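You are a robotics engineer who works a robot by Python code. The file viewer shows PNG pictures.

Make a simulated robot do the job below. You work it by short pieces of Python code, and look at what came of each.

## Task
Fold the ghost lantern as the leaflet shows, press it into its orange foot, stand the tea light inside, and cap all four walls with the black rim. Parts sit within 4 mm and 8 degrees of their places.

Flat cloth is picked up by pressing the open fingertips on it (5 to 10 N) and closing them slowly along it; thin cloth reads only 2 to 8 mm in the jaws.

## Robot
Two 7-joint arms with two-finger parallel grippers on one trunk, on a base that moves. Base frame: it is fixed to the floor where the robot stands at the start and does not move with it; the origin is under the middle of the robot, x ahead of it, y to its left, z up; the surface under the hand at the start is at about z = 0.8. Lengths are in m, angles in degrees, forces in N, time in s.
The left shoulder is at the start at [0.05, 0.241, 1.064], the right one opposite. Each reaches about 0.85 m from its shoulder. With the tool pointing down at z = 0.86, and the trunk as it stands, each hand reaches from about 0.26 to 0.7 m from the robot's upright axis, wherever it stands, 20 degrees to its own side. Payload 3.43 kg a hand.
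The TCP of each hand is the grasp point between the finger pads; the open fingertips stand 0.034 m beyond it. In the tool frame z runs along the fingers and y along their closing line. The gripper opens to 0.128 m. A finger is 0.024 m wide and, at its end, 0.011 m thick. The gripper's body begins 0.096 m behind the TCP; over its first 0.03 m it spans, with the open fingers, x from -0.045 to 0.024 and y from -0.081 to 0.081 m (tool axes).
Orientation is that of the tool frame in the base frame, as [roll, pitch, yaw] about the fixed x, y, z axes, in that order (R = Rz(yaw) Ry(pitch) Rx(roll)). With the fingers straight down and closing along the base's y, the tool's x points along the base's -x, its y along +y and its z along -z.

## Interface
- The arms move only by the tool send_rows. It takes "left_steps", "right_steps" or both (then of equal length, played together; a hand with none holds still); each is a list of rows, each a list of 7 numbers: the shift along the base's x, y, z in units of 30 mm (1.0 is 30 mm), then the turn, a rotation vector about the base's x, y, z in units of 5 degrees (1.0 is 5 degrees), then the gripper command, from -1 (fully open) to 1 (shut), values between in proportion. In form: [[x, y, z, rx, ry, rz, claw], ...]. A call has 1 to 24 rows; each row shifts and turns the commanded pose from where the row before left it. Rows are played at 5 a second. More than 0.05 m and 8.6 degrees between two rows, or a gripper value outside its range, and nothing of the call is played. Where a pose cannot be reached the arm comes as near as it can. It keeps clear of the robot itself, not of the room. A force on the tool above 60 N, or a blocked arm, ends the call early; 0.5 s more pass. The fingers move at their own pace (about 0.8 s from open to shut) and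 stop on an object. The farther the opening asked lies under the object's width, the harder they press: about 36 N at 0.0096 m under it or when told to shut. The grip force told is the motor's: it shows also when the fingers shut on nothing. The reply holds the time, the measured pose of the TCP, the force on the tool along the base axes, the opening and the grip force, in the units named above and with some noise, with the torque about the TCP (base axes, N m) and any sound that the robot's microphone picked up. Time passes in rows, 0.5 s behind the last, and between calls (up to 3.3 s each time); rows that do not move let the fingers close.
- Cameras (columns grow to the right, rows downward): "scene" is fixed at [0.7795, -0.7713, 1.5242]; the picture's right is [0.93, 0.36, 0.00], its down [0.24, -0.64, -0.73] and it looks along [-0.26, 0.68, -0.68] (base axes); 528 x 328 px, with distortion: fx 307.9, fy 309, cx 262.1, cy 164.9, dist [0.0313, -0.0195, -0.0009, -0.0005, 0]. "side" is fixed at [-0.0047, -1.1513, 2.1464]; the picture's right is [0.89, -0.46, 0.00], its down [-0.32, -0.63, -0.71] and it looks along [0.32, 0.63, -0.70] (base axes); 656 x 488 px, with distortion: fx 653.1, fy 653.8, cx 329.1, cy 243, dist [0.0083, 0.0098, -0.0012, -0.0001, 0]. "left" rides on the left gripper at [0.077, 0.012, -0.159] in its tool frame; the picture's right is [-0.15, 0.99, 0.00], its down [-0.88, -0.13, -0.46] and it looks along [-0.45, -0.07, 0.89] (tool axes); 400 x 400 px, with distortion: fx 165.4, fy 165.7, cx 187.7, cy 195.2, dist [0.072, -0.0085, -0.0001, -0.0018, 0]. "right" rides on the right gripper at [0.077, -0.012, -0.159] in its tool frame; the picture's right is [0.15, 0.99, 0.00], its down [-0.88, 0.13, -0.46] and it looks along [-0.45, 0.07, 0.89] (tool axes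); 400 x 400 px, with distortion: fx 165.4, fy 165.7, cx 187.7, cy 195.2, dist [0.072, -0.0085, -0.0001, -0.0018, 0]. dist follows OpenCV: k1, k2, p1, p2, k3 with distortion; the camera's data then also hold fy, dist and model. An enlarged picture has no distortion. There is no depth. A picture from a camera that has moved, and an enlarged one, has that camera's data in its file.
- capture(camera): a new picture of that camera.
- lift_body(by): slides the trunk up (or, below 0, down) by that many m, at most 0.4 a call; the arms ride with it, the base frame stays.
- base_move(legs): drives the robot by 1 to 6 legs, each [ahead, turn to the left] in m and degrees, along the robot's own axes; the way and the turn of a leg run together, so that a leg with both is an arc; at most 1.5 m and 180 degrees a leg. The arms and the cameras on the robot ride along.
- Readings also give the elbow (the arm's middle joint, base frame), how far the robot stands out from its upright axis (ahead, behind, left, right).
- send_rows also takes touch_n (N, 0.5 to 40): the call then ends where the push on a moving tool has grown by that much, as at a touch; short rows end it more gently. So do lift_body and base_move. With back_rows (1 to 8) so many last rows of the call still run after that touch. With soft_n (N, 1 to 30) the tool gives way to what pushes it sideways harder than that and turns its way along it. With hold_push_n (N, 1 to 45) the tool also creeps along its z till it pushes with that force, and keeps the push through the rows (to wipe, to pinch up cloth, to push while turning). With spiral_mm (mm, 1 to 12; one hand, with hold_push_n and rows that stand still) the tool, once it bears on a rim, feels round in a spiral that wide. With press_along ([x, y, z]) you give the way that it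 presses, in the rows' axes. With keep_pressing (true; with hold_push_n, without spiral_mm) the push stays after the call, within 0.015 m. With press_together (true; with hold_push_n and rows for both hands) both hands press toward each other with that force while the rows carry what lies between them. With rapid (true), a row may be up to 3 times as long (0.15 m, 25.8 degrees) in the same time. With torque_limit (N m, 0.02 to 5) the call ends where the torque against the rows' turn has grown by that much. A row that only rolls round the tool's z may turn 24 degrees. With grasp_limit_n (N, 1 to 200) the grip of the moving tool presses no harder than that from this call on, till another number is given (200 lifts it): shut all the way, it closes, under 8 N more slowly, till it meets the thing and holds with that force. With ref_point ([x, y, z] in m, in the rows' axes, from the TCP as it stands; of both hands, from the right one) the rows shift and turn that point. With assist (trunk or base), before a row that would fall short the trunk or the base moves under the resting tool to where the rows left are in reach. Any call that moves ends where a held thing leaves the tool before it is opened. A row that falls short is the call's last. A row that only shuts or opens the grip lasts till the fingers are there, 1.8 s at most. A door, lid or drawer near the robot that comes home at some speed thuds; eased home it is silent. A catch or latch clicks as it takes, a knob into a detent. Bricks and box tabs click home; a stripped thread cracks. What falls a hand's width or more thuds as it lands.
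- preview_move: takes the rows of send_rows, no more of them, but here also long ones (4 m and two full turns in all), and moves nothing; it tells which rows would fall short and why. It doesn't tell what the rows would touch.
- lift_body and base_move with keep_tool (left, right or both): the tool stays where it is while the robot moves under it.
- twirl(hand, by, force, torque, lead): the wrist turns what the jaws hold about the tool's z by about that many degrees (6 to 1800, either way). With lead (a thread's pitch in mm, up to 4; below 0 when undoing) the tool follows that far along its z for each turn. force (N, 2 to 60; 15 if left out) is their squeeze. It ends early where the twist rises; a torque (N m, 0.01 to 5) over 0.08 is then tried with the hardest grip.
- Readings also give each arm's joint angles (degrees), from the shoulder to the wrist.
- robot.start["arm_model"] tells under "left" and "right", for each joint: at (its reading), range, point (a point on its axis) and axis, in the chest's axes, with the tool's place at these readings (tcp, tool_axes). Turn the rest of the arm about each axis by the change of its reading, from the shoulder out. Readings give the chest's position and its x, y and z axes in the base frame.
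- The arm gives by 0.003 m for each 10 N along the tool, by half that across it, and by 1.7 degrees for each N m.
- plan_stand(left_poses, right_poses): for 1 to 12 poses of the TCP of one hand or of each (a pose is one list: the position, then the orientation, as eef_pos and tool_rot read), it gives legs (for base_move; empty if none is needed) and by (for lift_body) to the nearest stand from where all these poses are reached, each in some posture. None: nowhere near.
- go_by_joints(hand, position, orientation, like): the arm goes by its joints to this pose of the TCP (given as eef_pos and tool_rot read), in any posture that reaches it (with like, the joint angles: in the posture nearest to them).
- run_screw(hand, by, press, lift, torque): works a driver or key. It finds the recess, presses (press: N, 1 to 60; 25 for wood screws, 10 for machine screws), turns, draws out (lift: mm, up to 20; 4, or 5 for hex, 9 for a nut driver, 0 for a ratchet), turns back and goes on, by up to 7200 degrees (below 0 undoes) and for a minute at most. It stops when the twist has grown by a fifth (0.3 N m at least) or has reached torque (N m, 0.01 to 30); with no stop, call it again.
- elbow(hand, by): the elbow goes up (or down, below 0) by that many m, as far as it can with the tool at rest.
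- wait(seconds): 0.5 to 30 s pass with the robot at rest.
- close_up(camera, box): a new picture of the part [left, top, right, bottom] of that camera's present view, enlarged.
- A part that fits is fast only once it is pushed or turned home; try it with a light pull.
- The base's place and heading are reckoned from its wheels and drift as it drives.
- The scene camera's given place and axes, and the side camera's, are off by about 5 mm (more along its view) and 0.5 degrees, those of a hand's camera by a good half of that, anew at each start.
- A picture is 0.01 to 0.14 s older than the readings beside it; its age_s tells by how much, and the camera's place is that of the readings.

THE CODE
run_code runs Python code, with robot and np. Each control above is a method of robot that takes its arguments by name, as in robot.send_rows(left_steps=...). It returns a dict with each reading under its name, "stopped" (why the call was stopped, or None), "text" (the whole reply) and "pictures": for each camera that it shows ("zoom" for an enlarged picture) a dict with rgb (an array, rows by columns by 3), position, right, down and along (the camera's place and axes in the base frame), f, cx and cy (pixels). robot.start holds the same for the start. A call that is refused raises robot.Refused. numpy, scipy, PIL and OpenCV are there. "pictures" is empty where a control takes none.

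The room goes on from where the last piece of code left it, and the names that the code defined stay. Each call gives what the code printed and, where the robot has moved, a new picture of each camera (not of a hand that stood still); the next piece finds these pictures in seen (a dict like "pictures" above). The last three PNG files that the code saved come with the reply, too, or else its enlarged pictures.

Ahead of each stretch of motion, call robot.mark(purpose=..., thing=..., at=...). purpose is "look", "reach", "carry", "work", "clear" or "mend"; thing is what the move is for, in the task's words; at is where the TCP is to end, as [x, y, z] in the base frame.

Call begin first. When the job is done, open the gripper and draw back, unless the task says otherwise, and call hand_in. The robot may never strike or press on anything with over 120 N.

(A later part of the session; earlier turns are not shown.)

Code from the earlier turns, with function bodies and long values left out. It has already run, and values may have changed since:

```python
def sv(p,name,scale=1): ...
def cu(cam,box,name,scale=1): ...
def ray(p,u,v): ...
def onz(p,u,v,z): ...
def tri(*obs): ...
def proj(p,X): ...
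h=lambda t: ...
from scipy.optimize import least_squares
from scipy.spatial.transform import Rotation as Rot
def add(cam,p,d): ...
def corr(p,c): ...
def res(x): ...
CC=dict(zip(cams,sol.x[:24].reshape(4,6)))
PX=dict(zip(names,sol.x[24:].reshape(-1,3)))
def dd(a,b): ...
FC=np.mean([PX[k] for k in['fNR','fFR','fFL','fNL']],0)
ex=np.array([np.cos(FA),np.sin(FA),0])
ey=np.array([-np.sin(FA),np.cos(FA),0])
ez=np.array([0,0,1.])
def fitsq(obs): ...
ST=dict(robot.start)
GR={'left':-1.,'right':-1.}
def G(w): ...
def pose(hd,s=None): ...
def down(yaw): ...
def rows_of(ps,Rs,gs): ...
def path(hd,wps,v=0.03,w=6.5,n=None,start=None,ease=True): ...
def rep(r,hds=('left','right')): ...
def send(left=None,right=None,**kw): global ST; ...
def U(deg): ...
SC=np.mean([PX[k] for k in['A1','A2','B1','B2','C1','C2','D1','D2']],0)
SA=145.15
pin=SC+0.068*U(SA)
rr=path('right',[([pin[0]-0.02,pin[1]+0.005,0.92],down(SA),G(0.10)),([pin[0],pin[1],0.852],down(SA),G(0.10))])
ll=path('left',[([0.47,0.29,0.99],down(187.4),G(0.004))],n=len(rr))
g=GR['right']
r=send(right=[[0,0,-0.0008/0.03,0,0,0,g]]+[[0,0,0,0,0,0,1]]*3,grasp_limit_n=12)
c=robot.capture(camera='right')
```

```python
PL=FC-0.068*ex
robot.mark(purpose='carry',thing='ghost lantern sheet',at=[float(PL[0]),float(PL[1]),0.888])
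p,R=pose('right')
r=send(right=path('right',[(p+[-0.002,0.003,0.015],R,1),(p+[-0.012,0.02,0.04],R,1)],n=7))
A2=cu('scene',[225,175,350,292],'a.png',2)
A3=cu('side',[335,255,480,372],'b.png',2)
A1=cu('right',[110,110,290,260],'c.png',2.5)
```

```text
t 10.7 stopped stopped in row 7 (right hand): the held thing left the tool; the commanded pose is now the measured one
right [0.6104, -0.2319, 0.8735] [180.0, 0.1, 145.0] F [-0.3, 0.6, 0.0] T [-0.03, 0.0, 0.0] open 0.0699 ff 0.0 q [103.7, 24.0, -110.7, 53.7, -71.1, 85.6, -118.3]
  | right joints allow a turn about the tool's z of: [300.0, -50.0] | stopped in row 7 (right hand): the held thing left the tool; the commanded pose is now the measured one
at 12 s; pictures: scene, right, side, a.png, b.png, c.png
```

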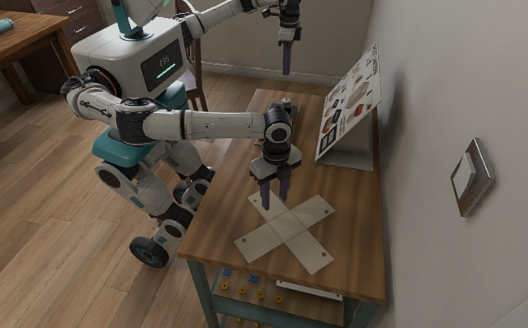

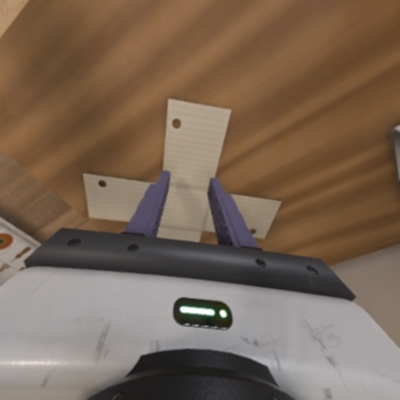

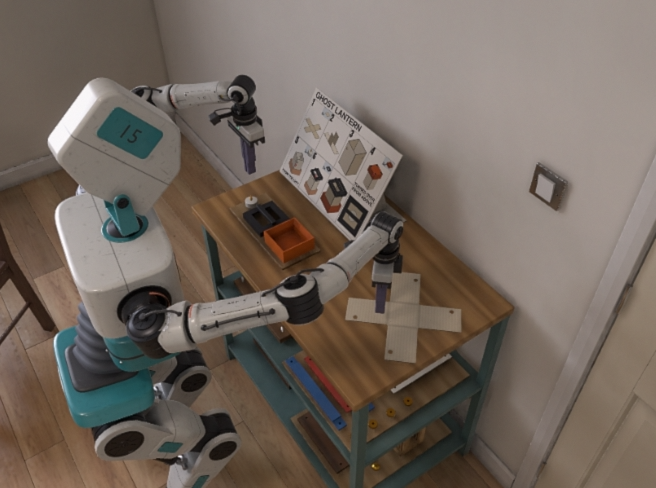

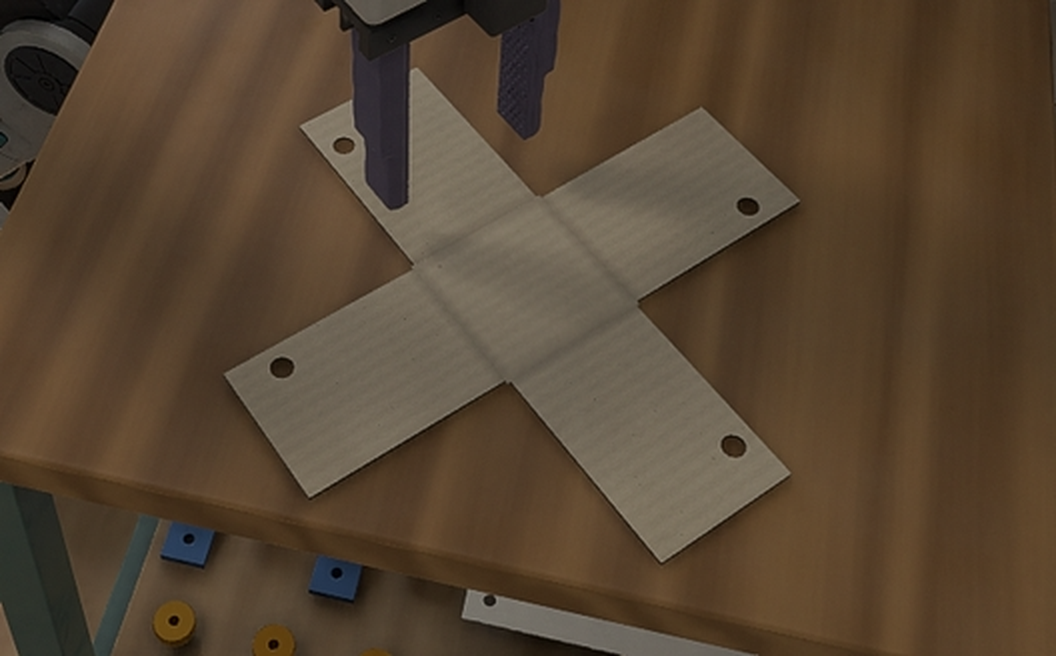

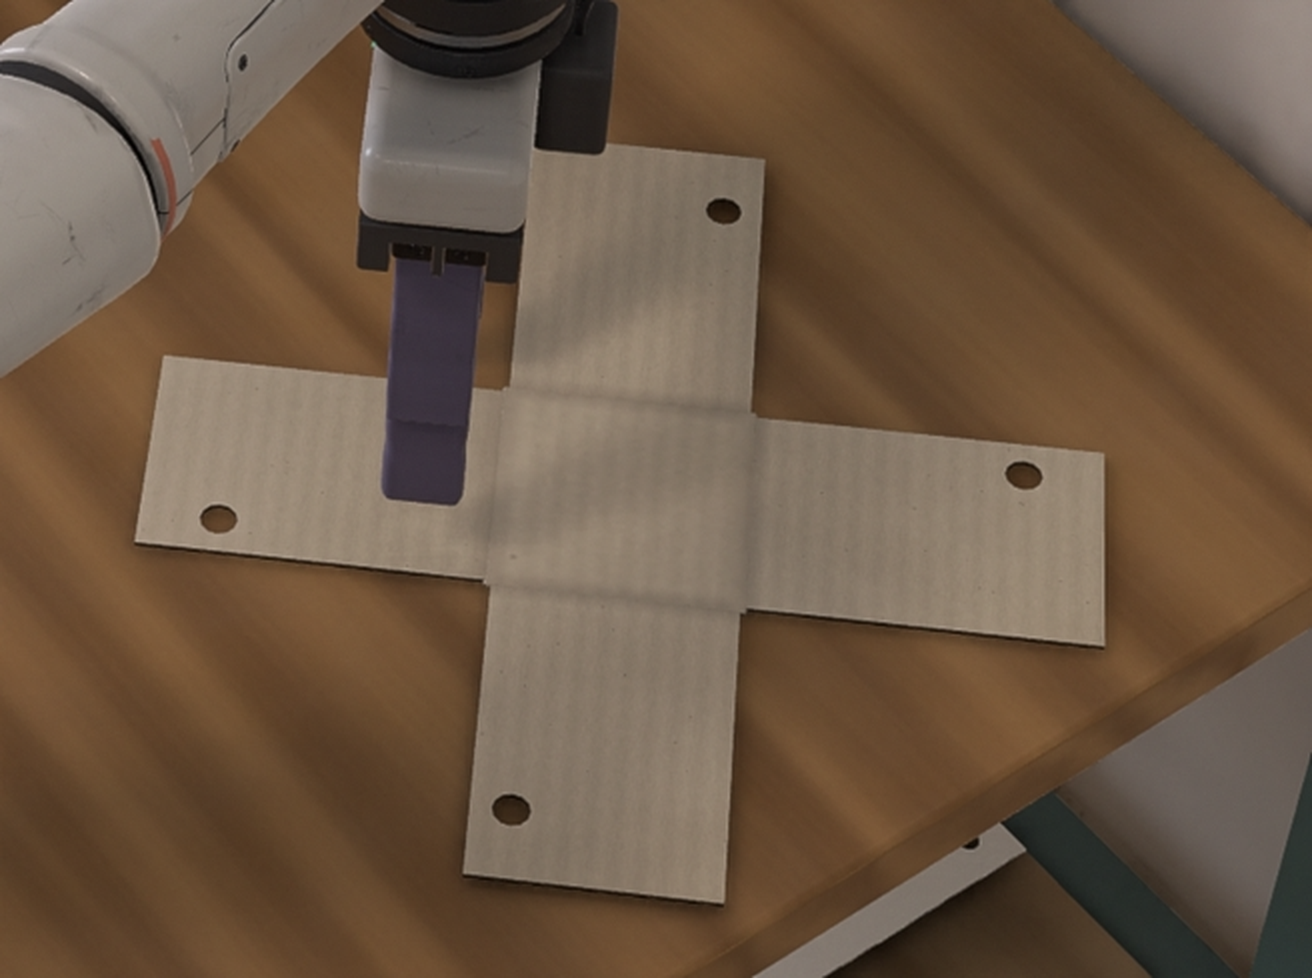

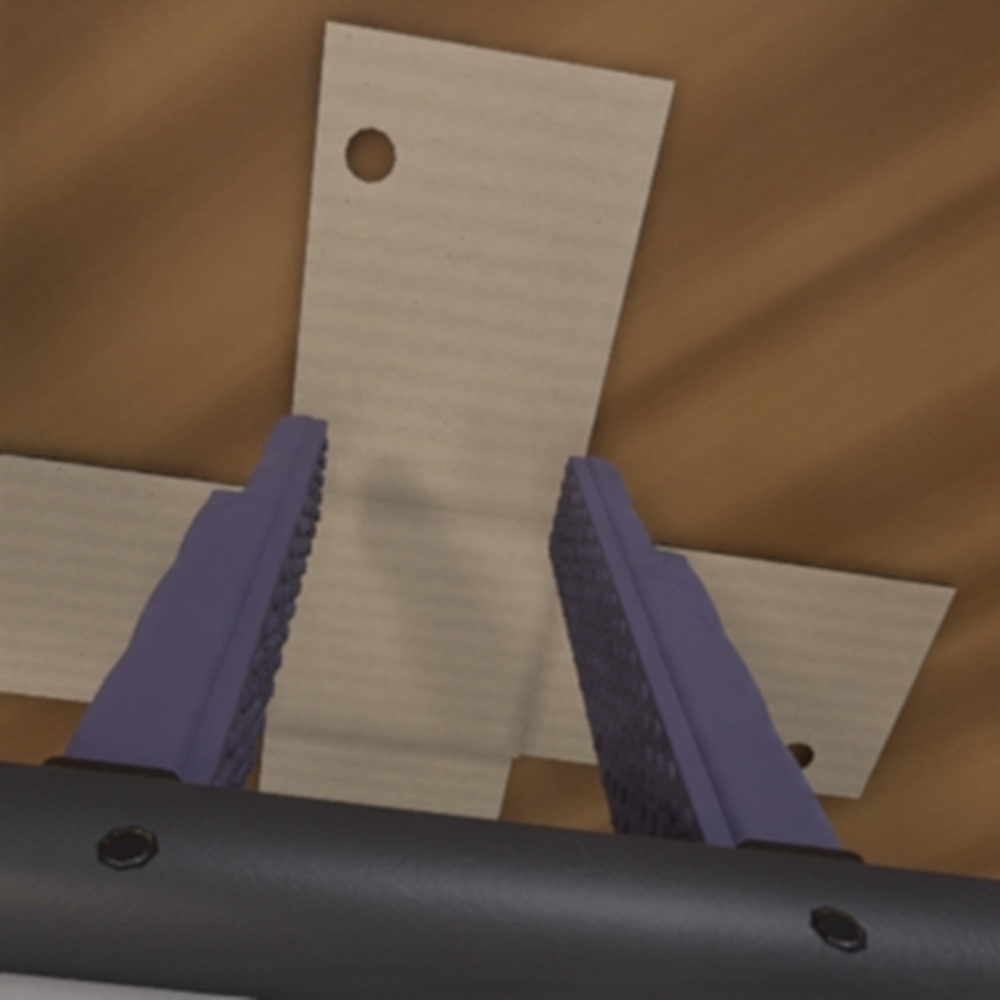

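```python
a2,a3=corr(A2,CC['scene']),corr(A3,CC['side'])
s1=dict(A1=(299,125),B1=(702,107),B2=(800,201),C1=(790,473),C2=(661,562),D1=(310,496),D2=(224,374))
s2=dict(A1=(135,541),A2=(164,356),B2=(764,159),C1=(1104,453),C2=(1105,645),D1=(725,902),D2=(463,875))
for k in s1: print(k,onz(a2,*h(s1[k]),0.7983),onz(a2,*h(s1[k]),0.7983)-PX[k])
for k in s2: print(k,onz(a3,*h(s2[k]),0.7983),onz(a3,*h(s2[k]),0.7983)-PX[k])
E1=cu('scene',[165,80,275,270],'a.png',2)
E2=cu('side',[180,190,400,420],'b.png',2)
A2=cu('scene',[225,175,350,292],'c.png',2)
```

```text
A1 [ 0.5194 -0.215   0.7983] [-0.0146  0.0212  0.0001]
B1 [ 0.7201 -0.1238  0.7983] [-0.0138  0.0214  0.0001]
B2 [ 0.7829 -0.1685  0.7983] [-0.0142  0.0205  0.0001]
C1 [ 0.8096 -0.3245  0.7983] [-0.0154  0.0201 -0.    ]
C2 [ 0.7654 -0.3874  0.7983] [-0.0154  0.02   -0.    ]
D1 [ 0.6096 -0.4138  0.7983] [-0.0157  0.0223 -0.0003]
D2 [ 0.5468 -0.3703  0.7983] [-0.0153  0.0215  0.0003]
A1 [ 0.52   -0.2151  0.7983] [-0.0141  0.0211  0.0001]
A2 [ 0.5641 -0.1524  0.7983] [-0.0139  0.0208 -0.0001]
B2 [ 0.7833 -0.1682  0.7983] [-0.0138  0.0208  0.0001]
C1 [ 0.8104 -0.3246  0.7983] [-0.0147  0.02   -0.    ]
C2 [ 0.7662 -0.3875  0.7983] [-0.0147  0.0199 -0.    ]
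D1 [ 0.611  -0.4143  0.7983] [-0.0143  0.0218 -0.0003]
D2 [ 0.5471 -0.3706  0.7983] [-0.015   0.0212  0.0003]
at 15 s; pictures: a.png, b.png, c.png
```

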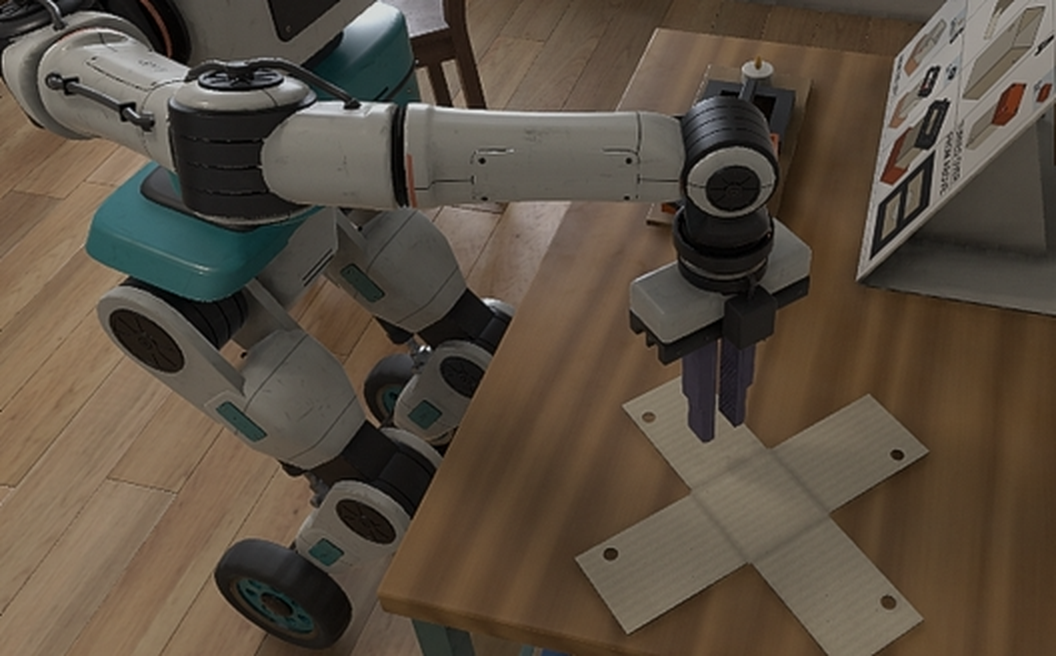

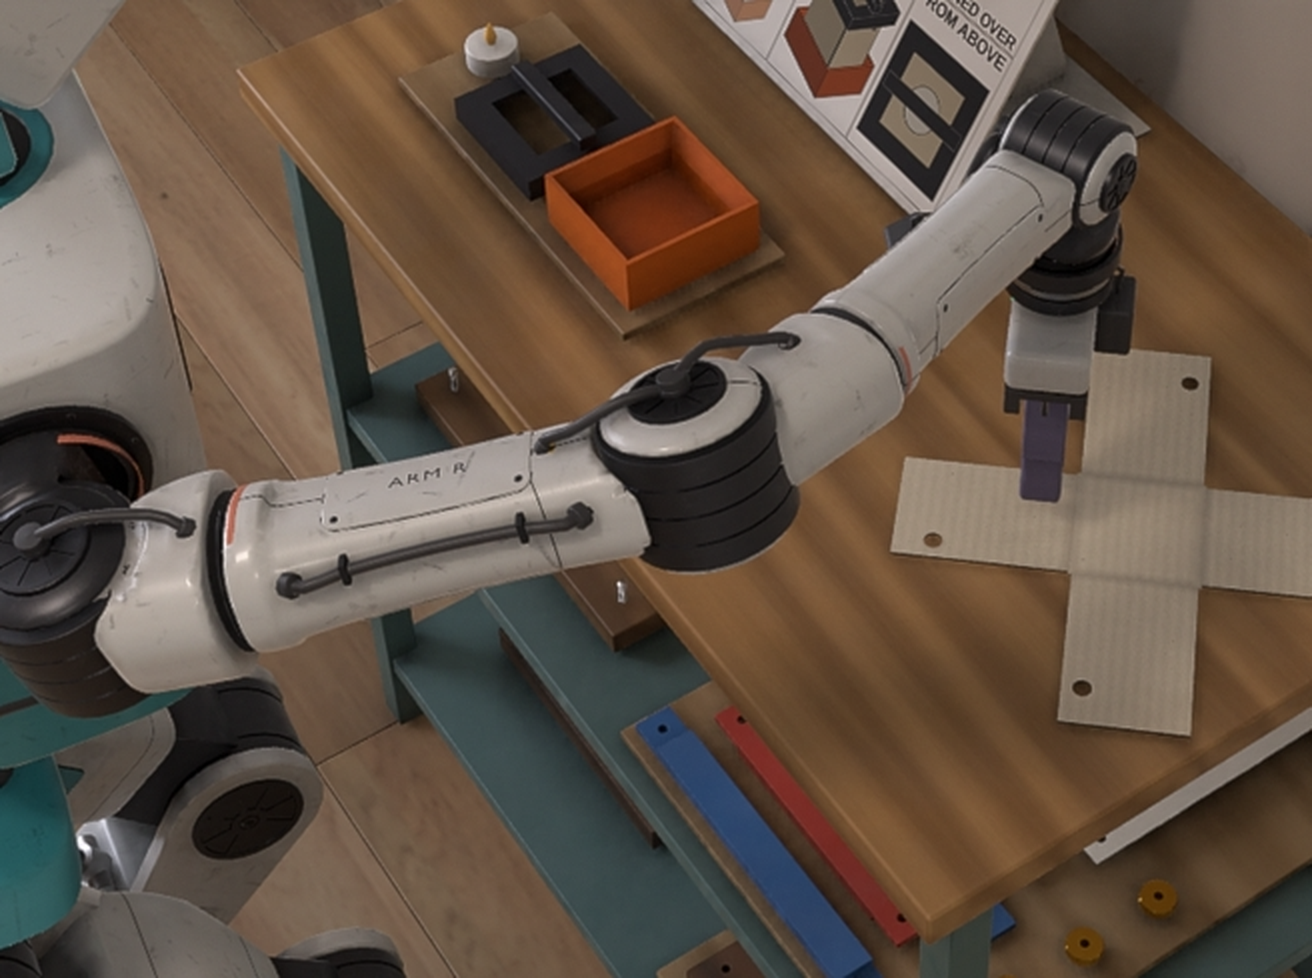

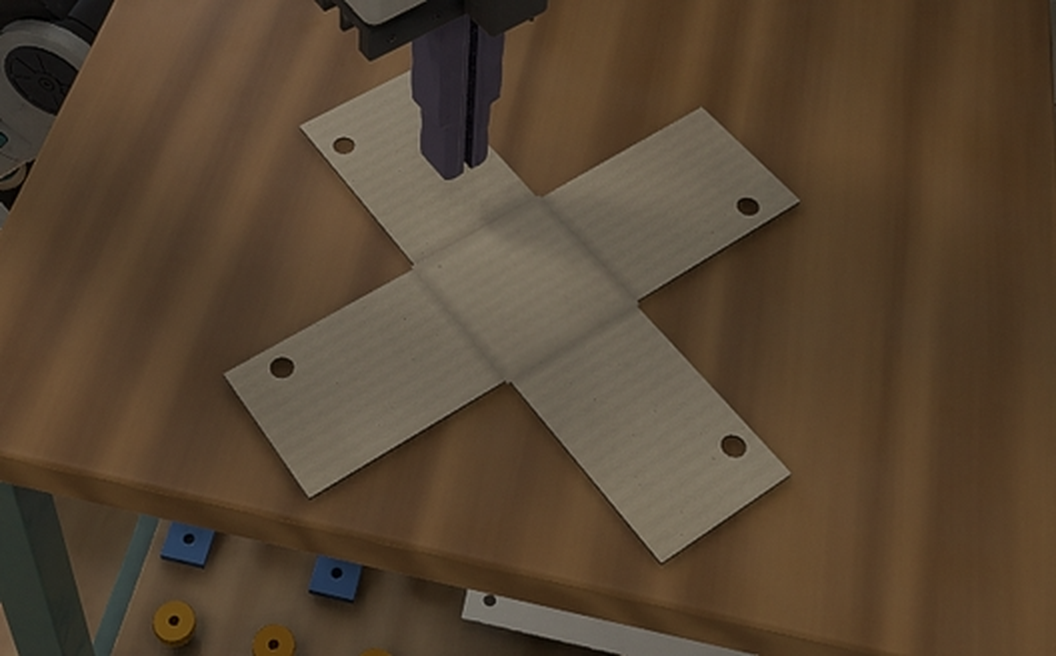

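```python
def rel(p): p=np.array(p)-FC; return np.array([p@ex,p@ey,p[2]+FC[2]])
def W(a,b,z): return np.array([FC[0],FC[1],z])+a*ex+b*ey
e1,e2=corr(E1,CC['scene']),corr(E2,CC['side'])
for p,uv in [(e1,(380,592)),(e1,(657,29)),(e2,(240,69)),(e2,(928,918))]: print(rel(onz(p,*h(uv),0.7963)))
def frame(z,x):
    z=np.array(z,float);z/=np.linalg.norm(z);x=np.array(x,float);x=x-z*(x@z);x/=np.linalg.norm(x)
    return Rot.from_matrix(np.stack([x,np.cross(z,x),z],1))
def flat(hd): return frame(U(hd),U(hd+90))
def tilt(hd,t): return frame(U(hd)*np.cos(np.radians(t))-ez*np.sin(np.radians(t)),-ez-U(hd)*0.01)
def pv(hd,wps,start=None):
    p0,R0=start or pose(hd)
    rows=rows_of([p0]+[np.array(w[0]) for w in wps],[R0]+[w[1] for w in wps],[0]*(len(wps)+1))
    r=robot.preview_move(**{hd+'_steps':rows});print(r['text']);return r
for hd in (37.4,52.4,67.4):
  print(hd)
  ch=[(W(-0.118,-0.25,0.835),down(187.4)),(W(-0.17,-0.27,0.86),down(187.4)),(W(-0.26,-0.33,0.81),flat(hd)),(W(-0.20,-0.29,0.801),flat(hd)),(W(-0.20,-0.28,0.89),flat(hd)),(W(-0.15,-0.04,0.89),flat(hd)),(W(-0.15,-0.04,0.853),flat(hd)),(W(-0.19,-0.08,0.853),flat(hd)),(W(-0.15,-0.02,0.93),tilt(7.4,30)),(W(-0.045,0,0.855),tilt(7.4,28)),(W(-0.035,0,0.93),tilt(7.4,14))]
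  pv('right',ch)
```

```text
[-0.1521 -0.5289  0.7963]
[-0.1532  0.3246  0.7963]
[-0.153   0.3265  0.7963]
[-0.1543 -0.529   0.7963]
37.4
right hand would fall short: row 3, 4, 5, 6, 7, 8, 9, 10, 11 (row 3: joint 2, 3, 7 at its end (1 is at the shoulder); short by 0.025 m and 21.0 degrees; another posture of the arm reaches the last pose; with assist the robot looks for a place from which the rows are in reach)
52.4
right hand would fall short: row 3, 4, 5, 6, 7, 8, 9, 10, 11 (row 3: joint 2, 3, 7 at its end (1 is at the shoulder); short by 0.022 m and 17.0 degrees; another posture of the arm reaches the last pose; with assist the robot looks for a place from which the rows are in reach)
67.4
right hand would fall short: row 3, 4, 5, 6, 7, 8, 9, 10, 11 (row 3: joint 3, 7 at its end (1 is at the shoulder); short by 0.036 m and 29.0 degrees; another posture of the arm reaches the last pose; with assist the robot looks for a place from which the rows are in reach)
at 15 s; pictures: scene, right, side
```

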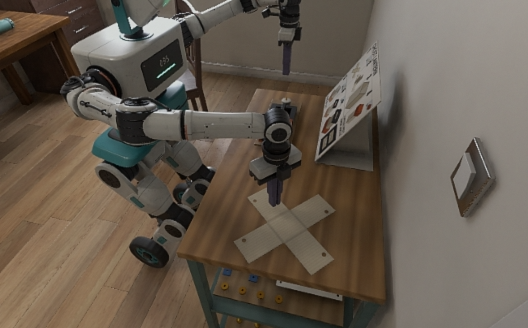

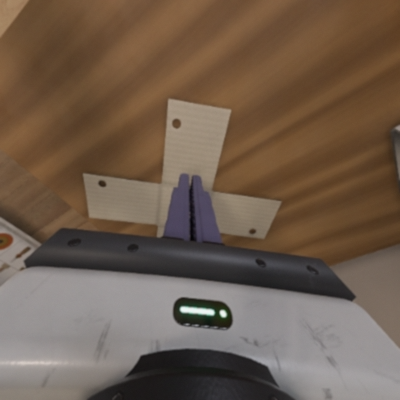

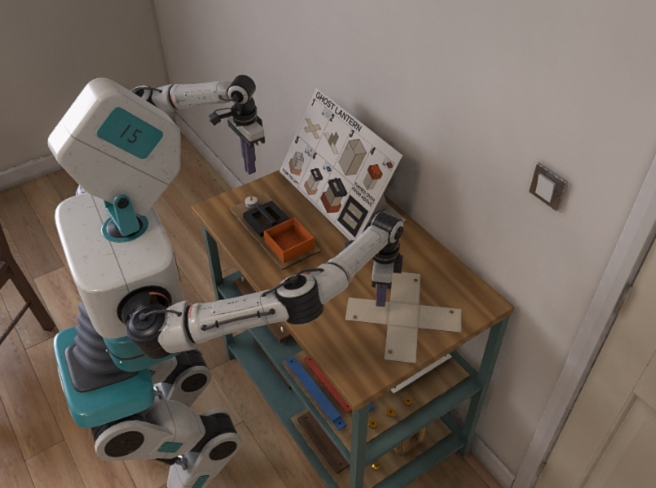

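```python
AM=robot.start['arm_model']
def rodr(a,t):
    K=np.array([[0,-a[2],a[1]],[a[2],0,-a[0]],[-a[1],a[0],0]]);return np.eye(3)+np.sin(t)*K+(1-np.cos(t))*K@K
def fk(hd,q,chest=None):
    m=AM[hd];c=np.array(chest if chest is not None else ST['chest position']);R=np.eye(3);t=np.zeros(3);pts=[]
    for i in range(7):
        a=np.array(m['axis'][i]);a=a/np.linalg.norm(a);p=np.array(m['point'][i]);pts.append(R@p+t+c)
        Ri=rodr(a,np.radians(q[i]-m['at'][i]));t=R@(p-Ri@p)+t;R=R@Ri
    return R@np.array(m['tcp'])+t+c,R@np.array(m['tool_axes']).T,pts
print(fk('right',ST['right_joint angles'])[0],ST['right_eef_pos'])
def ik(hd,p,R,q0,wq=1e-4,lim=True):
    rg=np.array(AM[hd]['range']);Rm=R.as_matrix();q0=np.array(q0,float)
    def f(q):
        a,B,_=fk(hd,q);return np.r_[(a-p)*10,Rot.from_matrix(B@Rm.T).as_rotvec()*3,(q-q0)*wq]
    s=least_squares(f,np.clip(q0,rg[:,0]+.1,rg[:,1]-.1),bounds=(rg[:,0],rg[:,1]),max_nfev=60);return s.x,np.linalg.norm(s.fun[:6])
rng=np.random.default_rng(0)
def fam(hd,p,R,n=25):
    rg=np.array(AM[hd]['range']);out=[]
    for i in range(n):
        q,e=ik(hd,p,R,rng.uniform(rg[:,0],rg[:,1]))
        if e<0.005: out.append(q)
    out.sort(key=lambda q:(q[5]>0,q[2]>0,q[1]))
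    for q in out: print('  ',np.round(q),fk(hd,q)[2][3].round(2))
for nm,p,R in [('pick',W(-0.20,-0.29,0.801),flat(52.4)),('place',W(-0.15,-0.04,0.853),flat(52.4)),('fold',W(-0.045,0,0.855),tilt(7.4,28))]:
    print(nm);fam('right',p,R)
```

```text
[ 0.6114 -0.2325  0.8726] [0.6104, -0.2319, 0.8735]
pick
   [ -46.   70.   -3.  119. -164.  -37.  -64.] [-0.01 -0.53  0.97]
   [  70.   86. -132.  119. -130.  -49.  -93.] [ 0.08 -0.55  1.04]
   [  19.   87.  -80.  119. -134.  -47.  -90.] [ 0.07 -0.55  1.03]
   [  23.   87.  -84.  119. -134.  -47.  -90.] [ 0.07 -0.55  1.03]
   [  -0.  -22.   59.  119.   84. -115.   11.] [ 0.06 -0.14  0.77]
   [-15. -11.  44. 119.  94. -97.  11.] [-0.01 -0.19  0.76]
   [-31.  13.  26. 119. 112. -68.   5.] [-0.09 -0.32  0.8 ]
   [-36.  24.  20. 119. 121. -57.  -1.] [-0.1  -0.37  0.82]
   [-42.  43.  11. 119. 144. -42. -20.] [-0.09 -0.45  0.88]
   [  84.   85. -147.  119.   52.   51.   86.] [ 0.09 -0.55  1.04]
   [  84.   85. -147.  119.   52.   51.   86.] [ 0.09 -0.55  1.04]
   [  -0.  -22.   59.  119.  -96.  115. -169.] [ 0.06 -0.14  0.77]
   [ -11.  -14.   48.  119.  -89.  102. -169.] [ 0.   -0.18  0.76]
   [ -15.  -11.   44.  119.  -86.   97. -169.] [-0.01 -0.19  0.76]
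   [ -26.    4.   32.  119.  -75.   78. -172.] [-0.07 -0.27  0.78]
   [ -26.    4.   31.  119.  -75.   77. -172.] [-0.07 -0.27  0.78]
   [-41.  39.  13. 119. -41.  44. 165.] [-0.09 -0.44  0.87]
   [-44.  51.   8. 119. -22.  38. 149.] [-0.07 -0.48  0.91]
   [170.  94. 131. 119.  43.  45.  93.] [ 0.06 -0.55  1.02]
   [170.  94. 131. 119.  43.  45.  93.] [ 0.06 -0.55  1.02]
place
   [-19.  13. -28. 133.  50. -29.  45.] [-0.03 -0.3   0.77]
   [-16.  18. -32. 133.  44. -24.  55.] [-0.01 -0.33  0.77]
   [-12.  23. -36. 133.  36. -20.  67.] [ 0.   -0.35  0.78]
   [-10.  26. -38. 133.  28. -18.  76.] [ 0.02 -0.36  0.78]
   [  76.   35. -130.  133.  -58.  -63. -153.] [ 0.3  -0.41  0.99]
   [  64.   41. -117.  133.  -59.  -52. -160.] [ 0.27 -0.43  0.95]
   [ 24.  44. -75. 133. -49. -28. 172.] [ 0.15 -0.44  0.85]
   [ 24.  44. -75. 133. -49. -28. 172.] [ 0.15 -0.44  0.85]
   [  44.   46.  -96.  133.  -57.  -39. -172.] [ 0.21 -0.45  0.89]
   [  -8.   28.  -41.  133. -161.   17.  -93.] [ 0.03 -0.38  0.78]
   [  -7.   29.  -42.  133. -164.   17.  -89.] [ 0.03 -0.38  0.79]
   [  -7.   29.  -42.  133. -164.   17.  -89.] [ 0.03 -0.38  0.79]
   [  -7.   29.  -42.  133. -164.   17.  -89.] [ 0.03 -0.38  0.79]
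   [  68.   39. -122.  133.  122.   56.   22.] [ 0.28 -0.42  0.96]
   [  51.   45. -103.  133.  122.   43.   12.] [ 0.23 -0.45  0.91]
   [ 42.  46. -95. 133. 124.  38.   7.] [ 0.21 -0.45  0.89]
   [ 40.  46. -92. 133. 124.  37.   6.] [ 0.2  -0.45  0.89]
fold
   [  3. -23. -51. 111. -47. -76.  27.] [ 0.08 -0.11  0.78]
   [  3. -23. -51. 111. -47. -76.  27.] [ 0.08 -0.11  0.78]
   [  4. -23. -51. 111. -47. -76.  27.] [ 0.08 -0.11  0.78]
   [  8. -20. -53. 111. -45. -80.  31.] [ 0.1  -0.12  0.78]
   [  8. -19. -53. 111. -44. -81.  31.] [ 0.1  -0.12  0.78]
   [  9. -19. -53. 111. -44. -81.  32.] [ 0.11 -0.13  0.78]
   [ 10. -18. -54. 111. -44. -82.  33.] [ 0.11 -0.13  0.78]
   [ 37.  -4. -70. 111. -23. -99.  59.] [ 0.24 -0.2   0.82]
   [  42.   -2.  -74.  111.  -18. -101.   64.] [ 0.26 -0.21  0.84]
   [  64.    1.  -90.  111.    2. -104.   87.] [ 0.33 -0.23  0.93]
   [   3.  -23.  -51.  111.  133.   76. -153.] [ 0.08 -0.11  0.78]
   [ 125.  -23. -129.  111. -130.   72.  -34.] [ 0.29 -0.11  1.21]
   [ 125.  -23. -129.  111. -130.   72.  -34.] [ 0.29 -0.11  1.21]
   [  27.   -8.  -64.  111.  149.   94. -131.] [ 0.2  -0.18  0.8 ]
at 15 s; pictures: none, as the robot has not moved
```

```python
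SC=SC+[-0.0146,0.021,0]; SA=144.75; pin=SC+0.068*U(SA)+[-0.0005,-0.001,0]
robot.mark(purpose='mend',thing='ghost lantern sheet',at=[float(pin[0]),float(pin[1]),0.834])
p,R=pose('right'); g=G(0.098); print(pin-p)
d=np.r_[pin[:2],0.848]-p
rows=[list(np.r_[d*f/0.03,0,0,-0.05*f,g]) for f in (0.1,0.2,0.25,0.25,0.2)]
r=send(right=rows)
if r['right_opening']>0.092:
    r=send(right=[[0,0,-0.005/0.03,0,0,0,g]]*2+[[0,0,-0.0015/0.03,0,0,0,g]]*7,touch_n=3)
A2=cu('scene',[240,185,300,230],'b.png',2)
```

```text
[-0.0015  0.0007 -0.0752]
t 16.3 stopped None
right [0.6091, -0.2312, 0.8474] [180.0, 0.2, 145.0] F [0.1, -0.6, 0.2] T [-0.01, -0.01, 0.01] open 0.0977 ff 0.0 q [101.5, 24.6, -111.1, 55.4, -72.2, 82.8, -117.2]
  | right joints allow a turn about the tool's z of: [290.0, -50.0]
t 18.1 stopped stopped in row 7 (right hand): the force on the tool changed by as much as was asked; the commanded pose now lies on the row's line, as far along as the tool got
right [0.6091, -0.2306, 0.8353] [180.0, 0.1, 145.0] F [0.0, 0.3, 0.1] T [0.0, -0.01, -0.01] open 0.0977 ff 0.1 q [100.3, 24.7, -111.2, 55.6, -72.7, 81.6, -117.1]
  | right joints allow a turn about the tool's z of: [290.0, -50.0] | stopped in row 7 (right hand): the force on the tool changed by as much as was asked; the commanded pose now lies on the row's line, as far along as the tool got
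at 18 s; pictures: scene, right, side, b.png
```

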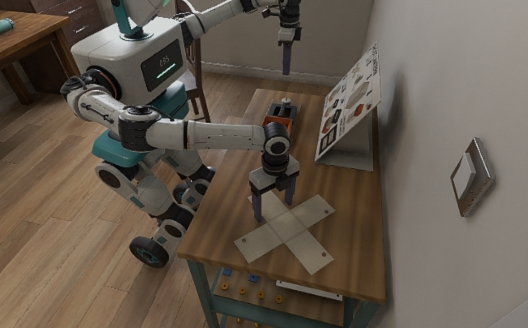

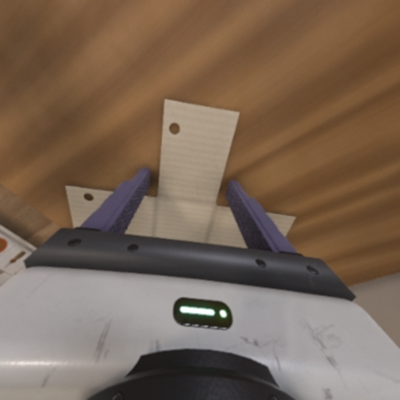

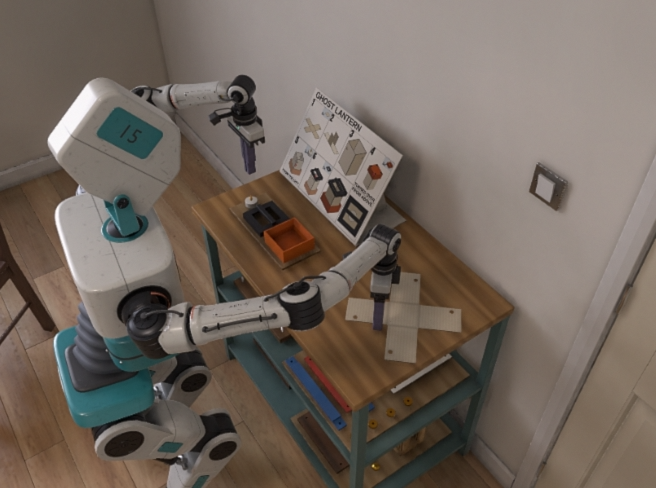

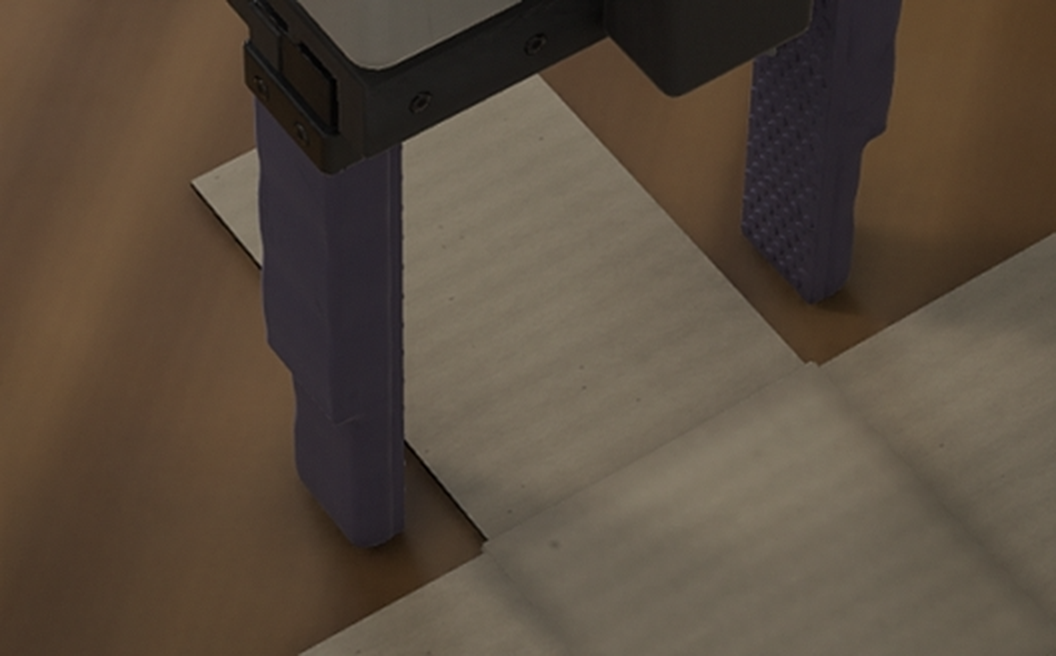

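```python
g=GR['right']
r=send(right=[[0,0,-0.0008/0.03,0,0,0,g]]+[[0,0,0,0,0,0,1]],grasp_limit_n=10)
if 0.073<r['right_opening']<0.079:
    p,R=pose('right'); tg=W(-0.121,-0.245,p[2])
    robot.mark(purpose='carry',thing='ghost lantern sheet',at=[float(v) for v in tg])
    rows=path('right',[(tg,down(187.4),1)],v=0.016,w=4)
    print(len(rows),robot.preview_move(right_steps=rows)['text'])
    r=send(right=rows,hold_push_n=2)
A2=cu('scene',[190,135,320,250],'a.png',2)
A1=cu('right',[60,60,320,260],'c.png',2.5)
```

```text
t 20.2 stopped None
right [0.6092, -0.2306, 0.8353] [-180.0, 0.0, 144.9] F [0.0, -0.4, 3.1] T [0.04, 0.04, 0.0] open 0.0762 ff 9.1 q [100.2, 24.6, -111.2, 55.3, -72.6, 81.7, -117.2]
  | right joints allow a turn about the tool's z of: [290.0, -50.0]
15 every row is in reach
t 23.6 stopped None
right [0.4136, -0.1637, 0.8344] [180.0, 0.5, -172.9] F [1.0, 0.2, 2.0] T [-0.08, -0.01, 0.04] open 0.0764 ff 9.6 q [106.8, 41.3, -108.8, 113.0, -81.6, 78.1, -118.3]
  | right joints allow a turn about the tool's z of: [300.0, -50.0]
at 24 s; pictures: scene, right, side, a.png, c.png
```

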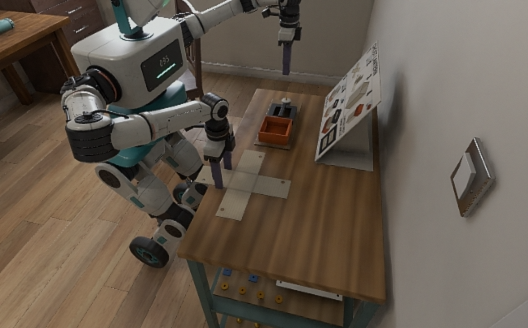

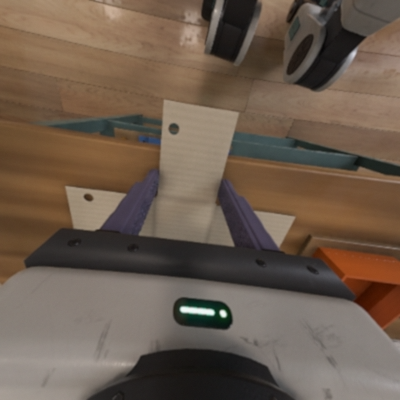

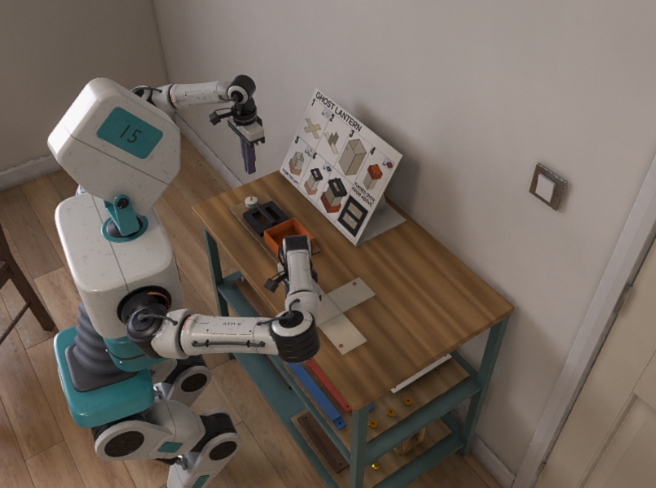

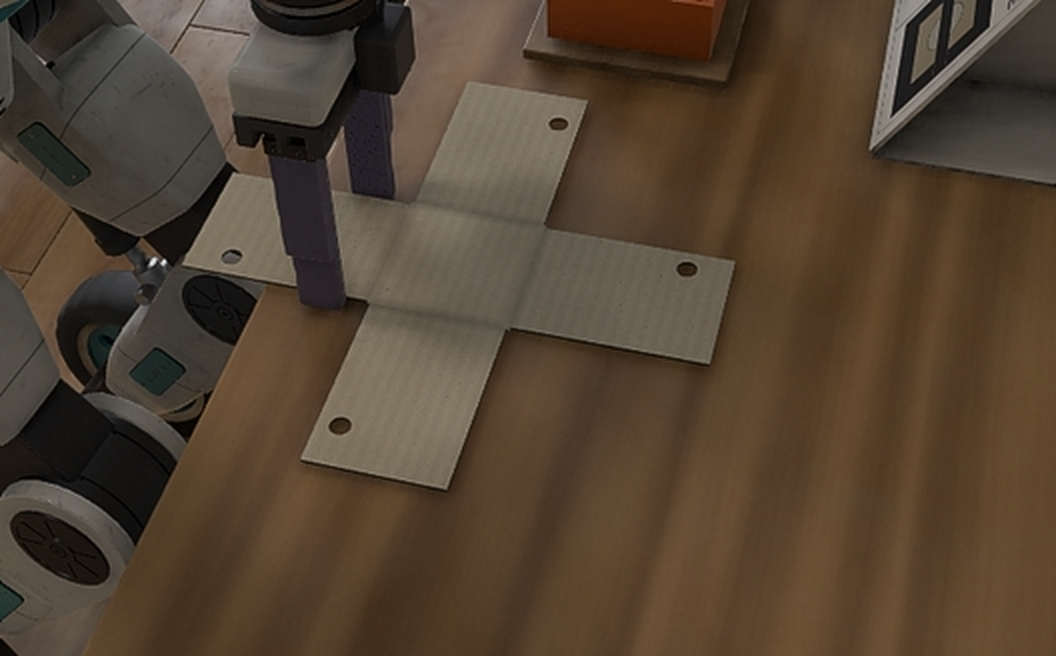

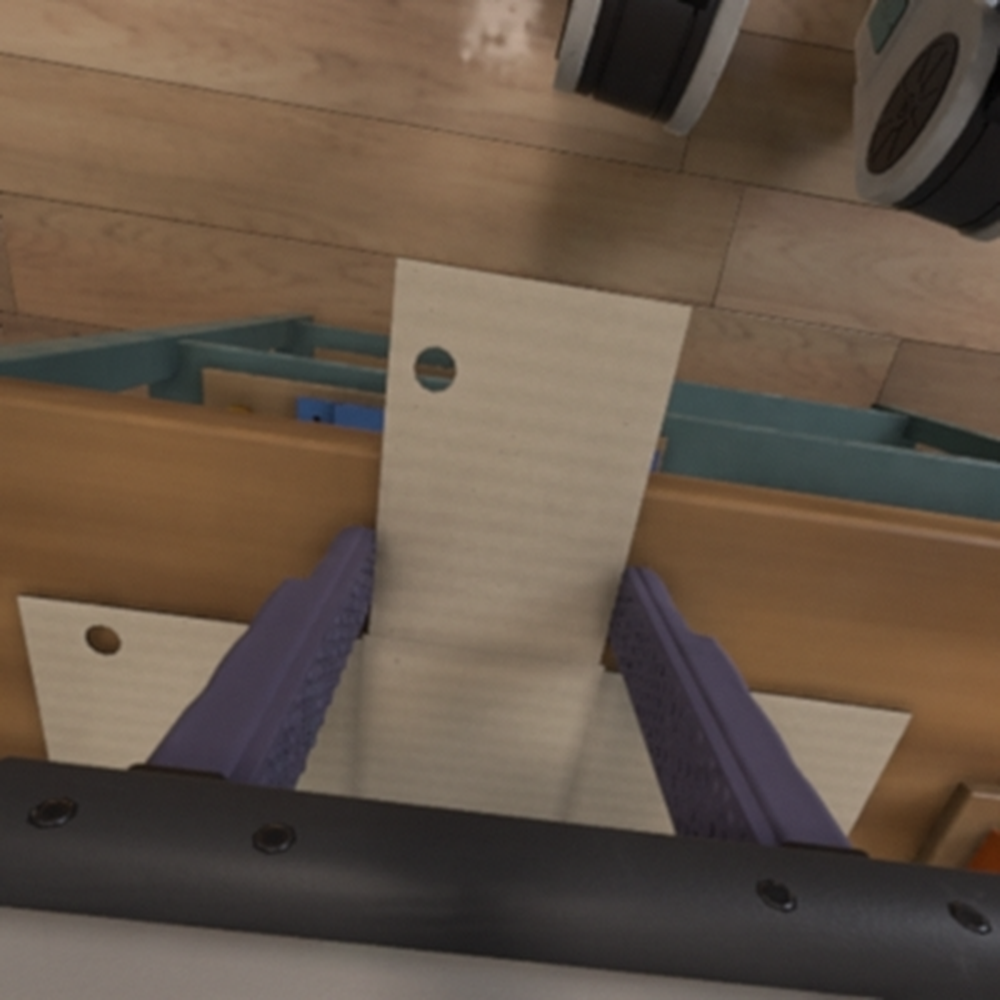

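```python
a2=corr(A2,CC['scene'])
s1=dict(A1=(182,263),A2=(233,173),B1=(468,82),B2=(587,100),C1=(734,261),C2=(711,363),D1=(447,488),D2=(301,459))
for k in s1: print(k,rel(onz(a2,*h(s1[k]),0.7983)))
def hand_pts(w):
    pts=[]
    for sy in(-1,1):
        for x in(-.012,.012):
            for y in(w/2,w/2+.011): pts.append([x,sy*y,.034])
        for x in(-.024,.024): pts+= [[x,sy*.081,-.096],[x,sy*.075,-.14]]
        pts+=[[-.047,sy*.025,-.096],[.105,sy*.03,-.165],[.075,sy*.03,-.15]]
    return np.array(pts)
HD=56.4
q0=ST['right_joint angles']
pL=W(-0.15,-0.26,0.885)
q1,e=ik('right',pL,down(187.4),q0);print(q1,e)
tips=W(-0.170,-0.249,0.802); pG=tips-0.034*U(HD); pP=pG-0.075*U(HD)
q2,e=ik('right',pP,flat(HD),[65,86,-125,119,-120,-49,-100]);print(q2,e)
for s in np.linspace(0,1,13):
    a,B,pt=fk('right',q1+(q2-q1)*s);hp=np.array([rel(a+B@x) for x in hand_pts(0.09)])
    print(rel(a),'tips maxex/minz',hp[:,0].max().round(3),hp[hp[:,0]>-0.215][:,2].min().round(3) if (hp[:,0]>-0.215).any() else None,'elbow',pt[3].round(2),'wrist',pt[5].round(2))
q=q2
for p,R in [(pG,flat(HD)),(pG+[0,0,0.09],flat(HD)),(pG+0.053*ex+0.12*ey+[0,0,0.09],flat(HD)),(pG+0.053*ex+0.245*ey+[0,0,0.09],flat(HD)),(pG+0.053*ex+0.245*ey+[0,0,0.05],flat(HD)),(pG+0.053*ex+0.245*ey+[0,0,0.05]-0.06*U(HD),flat(HD)),(W(-0.15,-0.03,0.94),tilt(20,30)*Rot.from_euler('z',180,degrees=True)),(W(-0.053,0,0.845),tilt(7.4,35)*Rot.from_euler('z',180,degrees=True)),(W(-0.04,0,0.94),tilt(7.4,14)*Rot.from_euler('z',180,degrees=True))]:
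    q,e=ik('right',p,R,q);pt=fk('right',q)[2];print(q.round(),round(e,4),pt[3].round(2),pt[5].round(2))
```

```text
A1 [-0.205  -0.2844  0.7983]
A2 [-0.2041 -0.2093  0.7983]
B1 [-0.0919 -0.0977  0.7983]
B2 [-0.0159 -0.0966  0.7983]
C1 [ 0.0955 -0.2096  0.7983]
C2 [ 0.0963 -0.2858  0.7983]
D1 [-0.017  -0.3966  0.7983]
D2 [-0.0938 -0.3969  0.7983]
[ 113.1143   46.7264 -105.5963  118.3463  -75.4359   84.078  -118.6935] 3.1465733055163226e-06
[  61.3466   93.9354 -124.1632  114.5787 -146.7534  -56.9456  -78.675 ] 1.9033563684550024e-05
[-0.15  -0.26   0.885] tips maxex/minz -0.103 0.851 elbow [ 0.26 -0.45  1.15] wrist [ 0.39 -0.18  1.12]
[-0.12   -0.2527  0.8567] tips maxex/minz -0.081 0.814 elbow [ 0.25 -0.47  1.13] wrist [ 0.4  -0.21  1.09]
[-0.0928 -0.2512  0.8334] tips maxex/minz -0.063 0.783 elbow [ 0.24 -0.48  1.11] wrist [ 0.4  -0.23  1.06]
[-0.0706 -0.255   0.8144] tips maxex/minz -0.034 0.758 elbow [ 0.23 -0.5   1.09] wrist [ 0.4  -0.26  1.02]
[-0.0551 -0.2632  0.7992] tips maxex/minz -0.014 0.738 elbow [ 0.21 -0.51  1.07] wrist [ 0.39 -0.28  0.99]
[-0.0477 -0.2743  0.7875] tips maxex/minz -0.004 0.723 elbow [ 0.19 -0.52  1.06] wrist [ 0.38 -0.31  0.95]
[-0.0491 -0.2867  0.7792] tips maxex/minz -0.005 0.713 elbow [ 0.17 -0.53  1.05] wrist [ 0.36 -0.33  0.92]
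[-0.06   -0.2988  0.774 ] tips maxex/minz -0.016 0.707 elbow [ 0.15 -0.53  1.04] wrist [ 0.34 -0.36  0.89]
[-0.0801 -0.3095  0.7721] tips maxex/minz -0.038 0.706 elbow [ 0.13 -0.54  1.04] wrist [ 0.32 -0.38  0.87]
[-0.1092 -0.3181  0.7735] tips maxex/minz -0.07 0.709 elbow [ 0.11 -0.55  1.04] wrist [ 0.29 -0.4   0.84]
[-0.1465 -0.3243  0.7787] tips maxex/minz -0.11 0.716 elbow [ 0.08 -0.55  1.04] wrist [ 0.25 -0.42  0.82]
[-0.1911 -0.3284  0.788 ] tips maxex/minz -0.157 0.728 elbow [ 0.06 -0.55  1.05] wrist [ 0.21 -0.44  0.81]
[-0.2415 -0.3313  0.802 ] tips maxex/minz -0.21 0.746 elbow [ 0.04 -0.55  1.06] wrist [ 0.18 -0.46  0.8 ]
[  62.   84. -121.  118. -135.  -47.  -88.] 0.0 [ 0.09 -0.55  1.03] [ 0.22 -0.4   0.8 ]
[  65.   98. -109.  132. -144.  -36.  -70.] 0.0 [ 0.03 -0.55  1.07] [ 0.22 -0.4   0.89]
[  65.   72. -106.  136.  -89.  -26. -125.] 0.0001 [ 0.15 -0.53  1.01] [ 0.25 -0.27  0.89]
[  70.   42. -113.  135.  -51.  -46. -161.] 0.0 [ 0.28 -0.44  0.97] [ 0.24 -0.15  0.89]
[  65.   41. -115.  129.  -60.  -45. -156.] 0.0 [ 0.27 -0.43  0.95] [ 0.24 -0.15  0.85]
[  63.   53. -119.  136.  -71.  -44. -152.] 0.0 [ 0.23 -0.48  0.96] [ 0.2  -0.2   0.85]
[  27.  -10.  -64.  140.  -25. -115. -150.] 0.0 [ 0.19 -0.17  0.8 ] [ 0.17 -0.02  1.06]
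[  26.  -11.  -60.  111.  -27.  -98. -136.] 0.0 [ 0.19 -0.16  0.8 ] [0.26 0.06 0.98]
[  32.   -9.  -66.  115.  -39.  -92. -133.] 0.0 [ 0.22 -0.17  0.81] [0.24 0.06 1.  ]
at 24 s; pictures: none, as the robot has not moved
```

```python
def clear_table(a,B,w):
    hp=np.array([rel(a+B@x) for x in hand_pts(w)])
    dz=hp[:,2]-0.802;dx=-0.207-hp[:,0]
    return np.where((dz>0)&(dx>0),np.hypot(dz,dx),np.maximum(dz,dx)).min()
q0=np.array(ST['right_joint angles'])
pL=W(-0.135,-0.255,0.872); q1,e=ik('right',pL,down(187.4),q0)
pP=pG-0.068*U(HD); q2,e=ik('right',pP,flat(HD),[65,86,-120,119,-120,-49,-100])
def bez(c,s): return (1-s)**3*q1+3*s*(1-s)**2*c[:7]+3*s*s*(1-s)*c[7:]+s**3*q2
ss=np.linspace(0,1,21)
def f(c):
    Q=np.array([bez(c,s) for s in ss]);F=[fk('right',q) for q in Q];A=np.array([x[0] for x in F])
    cl=np.array([clear_table(x[0],x[1],0.09-0.06*s) for x,s in zip(F,ss)])
    ro=np.array([Rot.from_matrix(F[i+1][1]@F[i][1].T).magnitude() for i in range(20)])
    return np.r_[np.diff(A,axis=0).ravel()*10,np.diff(Q,axis=0).ravel()*0.01,np.minimum(cl-0.025,0)*50,ro]
s=least_squares(f,np.r_[q1*2/3+q2/3,q1/3+q2*2/3],max_nfev=30)
cB=s.x
for t in ss[::2]:
    q=bez(cB,t);a,B,pt=fk('right',q);print(q.round(),rel(a),round(clear_table(a,B,0.09-0.06*t),3),pt[3].round(2))
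F=[fk('right',bez(cB,t)) for t in np.linspace(0,1,19)]
p,R=pose('right')
Ps=[p,p+[0,0,0.003],p+[-0.002,-0.001,0.017]]+[x[0] for x in F];Rs=[R,R,R]+[Rot.from_matrix(x[1]) for x in F]
gs=[1,G(.09),G(.09)]+list(np.linspace(G(.09),G(.034),19))
rowsT=rows_of(Ps,Rs,gs);print(len(rowsT),np.linalg.norm(np.array(rowsT)[:,3:6],axis=1)*5)
ext=rows_of([pP,pG,pG+[0,0,.09],pG+0.053*ex+0.245*ey+[0,0,0.09],pG+0.053*ex+0.245*ey+[0,0,0.05]],[flat(HD)]*5,[0]*5)
print(robot.preview_move(right_steps=rowsT)['text'])
print(robot.preview_move(right_steps=rowsT+ext[:3])['text'])
```

```text
[ 111.   44. -106.  115.  -77.   83. -119.] [-0.135 -0.255  0.872] 0.036 [ 0.27 -0.44  1.14]
[ 109.   61. -101.  129.  -84.   73. -116.] [-0.1504 -0.2575  0.8835] 0.036 [ 0.21 -0.5   1.11]
[ 104.   76.  -99.  140.  -93.   60. -113.] [-0.1626 -0.2609  0.8842] 0.029 [ 0.14 -0.54  1.08]
[  97.   89. -100.  147. -104.   46. -109.] [-0.175  -0.2643  0.8828] 0.025 [ 0.07 -0.55  1.06]
[  88.  101. -102.  152. -115.   31. -105.] [-0.1892 -0.2686  0.8826] 0.025 [ 0.01 -0.55  1.06]
[  80.  109. -105.  153. -126.   14. -101.] [-0.2055 -0.2743  0.8816] 0.027 [-0.03 -0.54  1.07]
[  71.  115. -110.  152. -135.   -2.  -97.] [-0.2246 -0.2812  0.8763] 0.025 [-0.06 -0.53  1.09]
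[  64.  116. -114.  147. -143.  -18.  -93.] [-0.2466 -0.289   0.8643] 0.025 [-0.06 -0.53  1.11]
[  60.  113. -118.  140. -148.  -32.  -88.] [-0.2669 -0.299   0.8459] 0.029 [-0.05 -0.53  1.11]
[  58.  106. -121.  129. -149.  -45.  -84.] [-0.272  -0.3124  0.8229] 0.033 [-0.01 -0.54  1.09]
[  60.   93. -122.  115. -146.  -56.  -79.] [-0.2369 -0.326   0.802 ] -0.001 [ 0.05 -0.55  1.05]
21 [0.     0.     0.5831 9.4238 9.1719 8.8224 8.3721 7.829  7.2081 6.531  5.8297 5.1554 4.5851 4.2125 4.1033 4.2326 4.4812 4.7002 4.7736 4.6795 4.5953]
right hand would fall short: row 8, 9, 10, 11, 12, 13, 14, 15, 16, 17, 18, 19, 20, 21 (row 8: joint 4 at its end (1 is at the shoulder); short by 0.003 m and 3.0 degrees; another posture of the arm reaches the last pose; with assist the robot looks for a place from which the rows are in reach)
right hand would fall short: row 8, 9, 10, 11, 12, 13, 14, 15, 16, 17, 18, 19, 20, 21, 22, 23, 24 (row 8: joint 4 at its end (1 is at the shoulder); short by 0.003 m and 3.0 degrees; another posture of the arm reaches the last pose; with assist the robot looks for a place from which the rows are in reach)
at 24 s; pictures: scene, side
```

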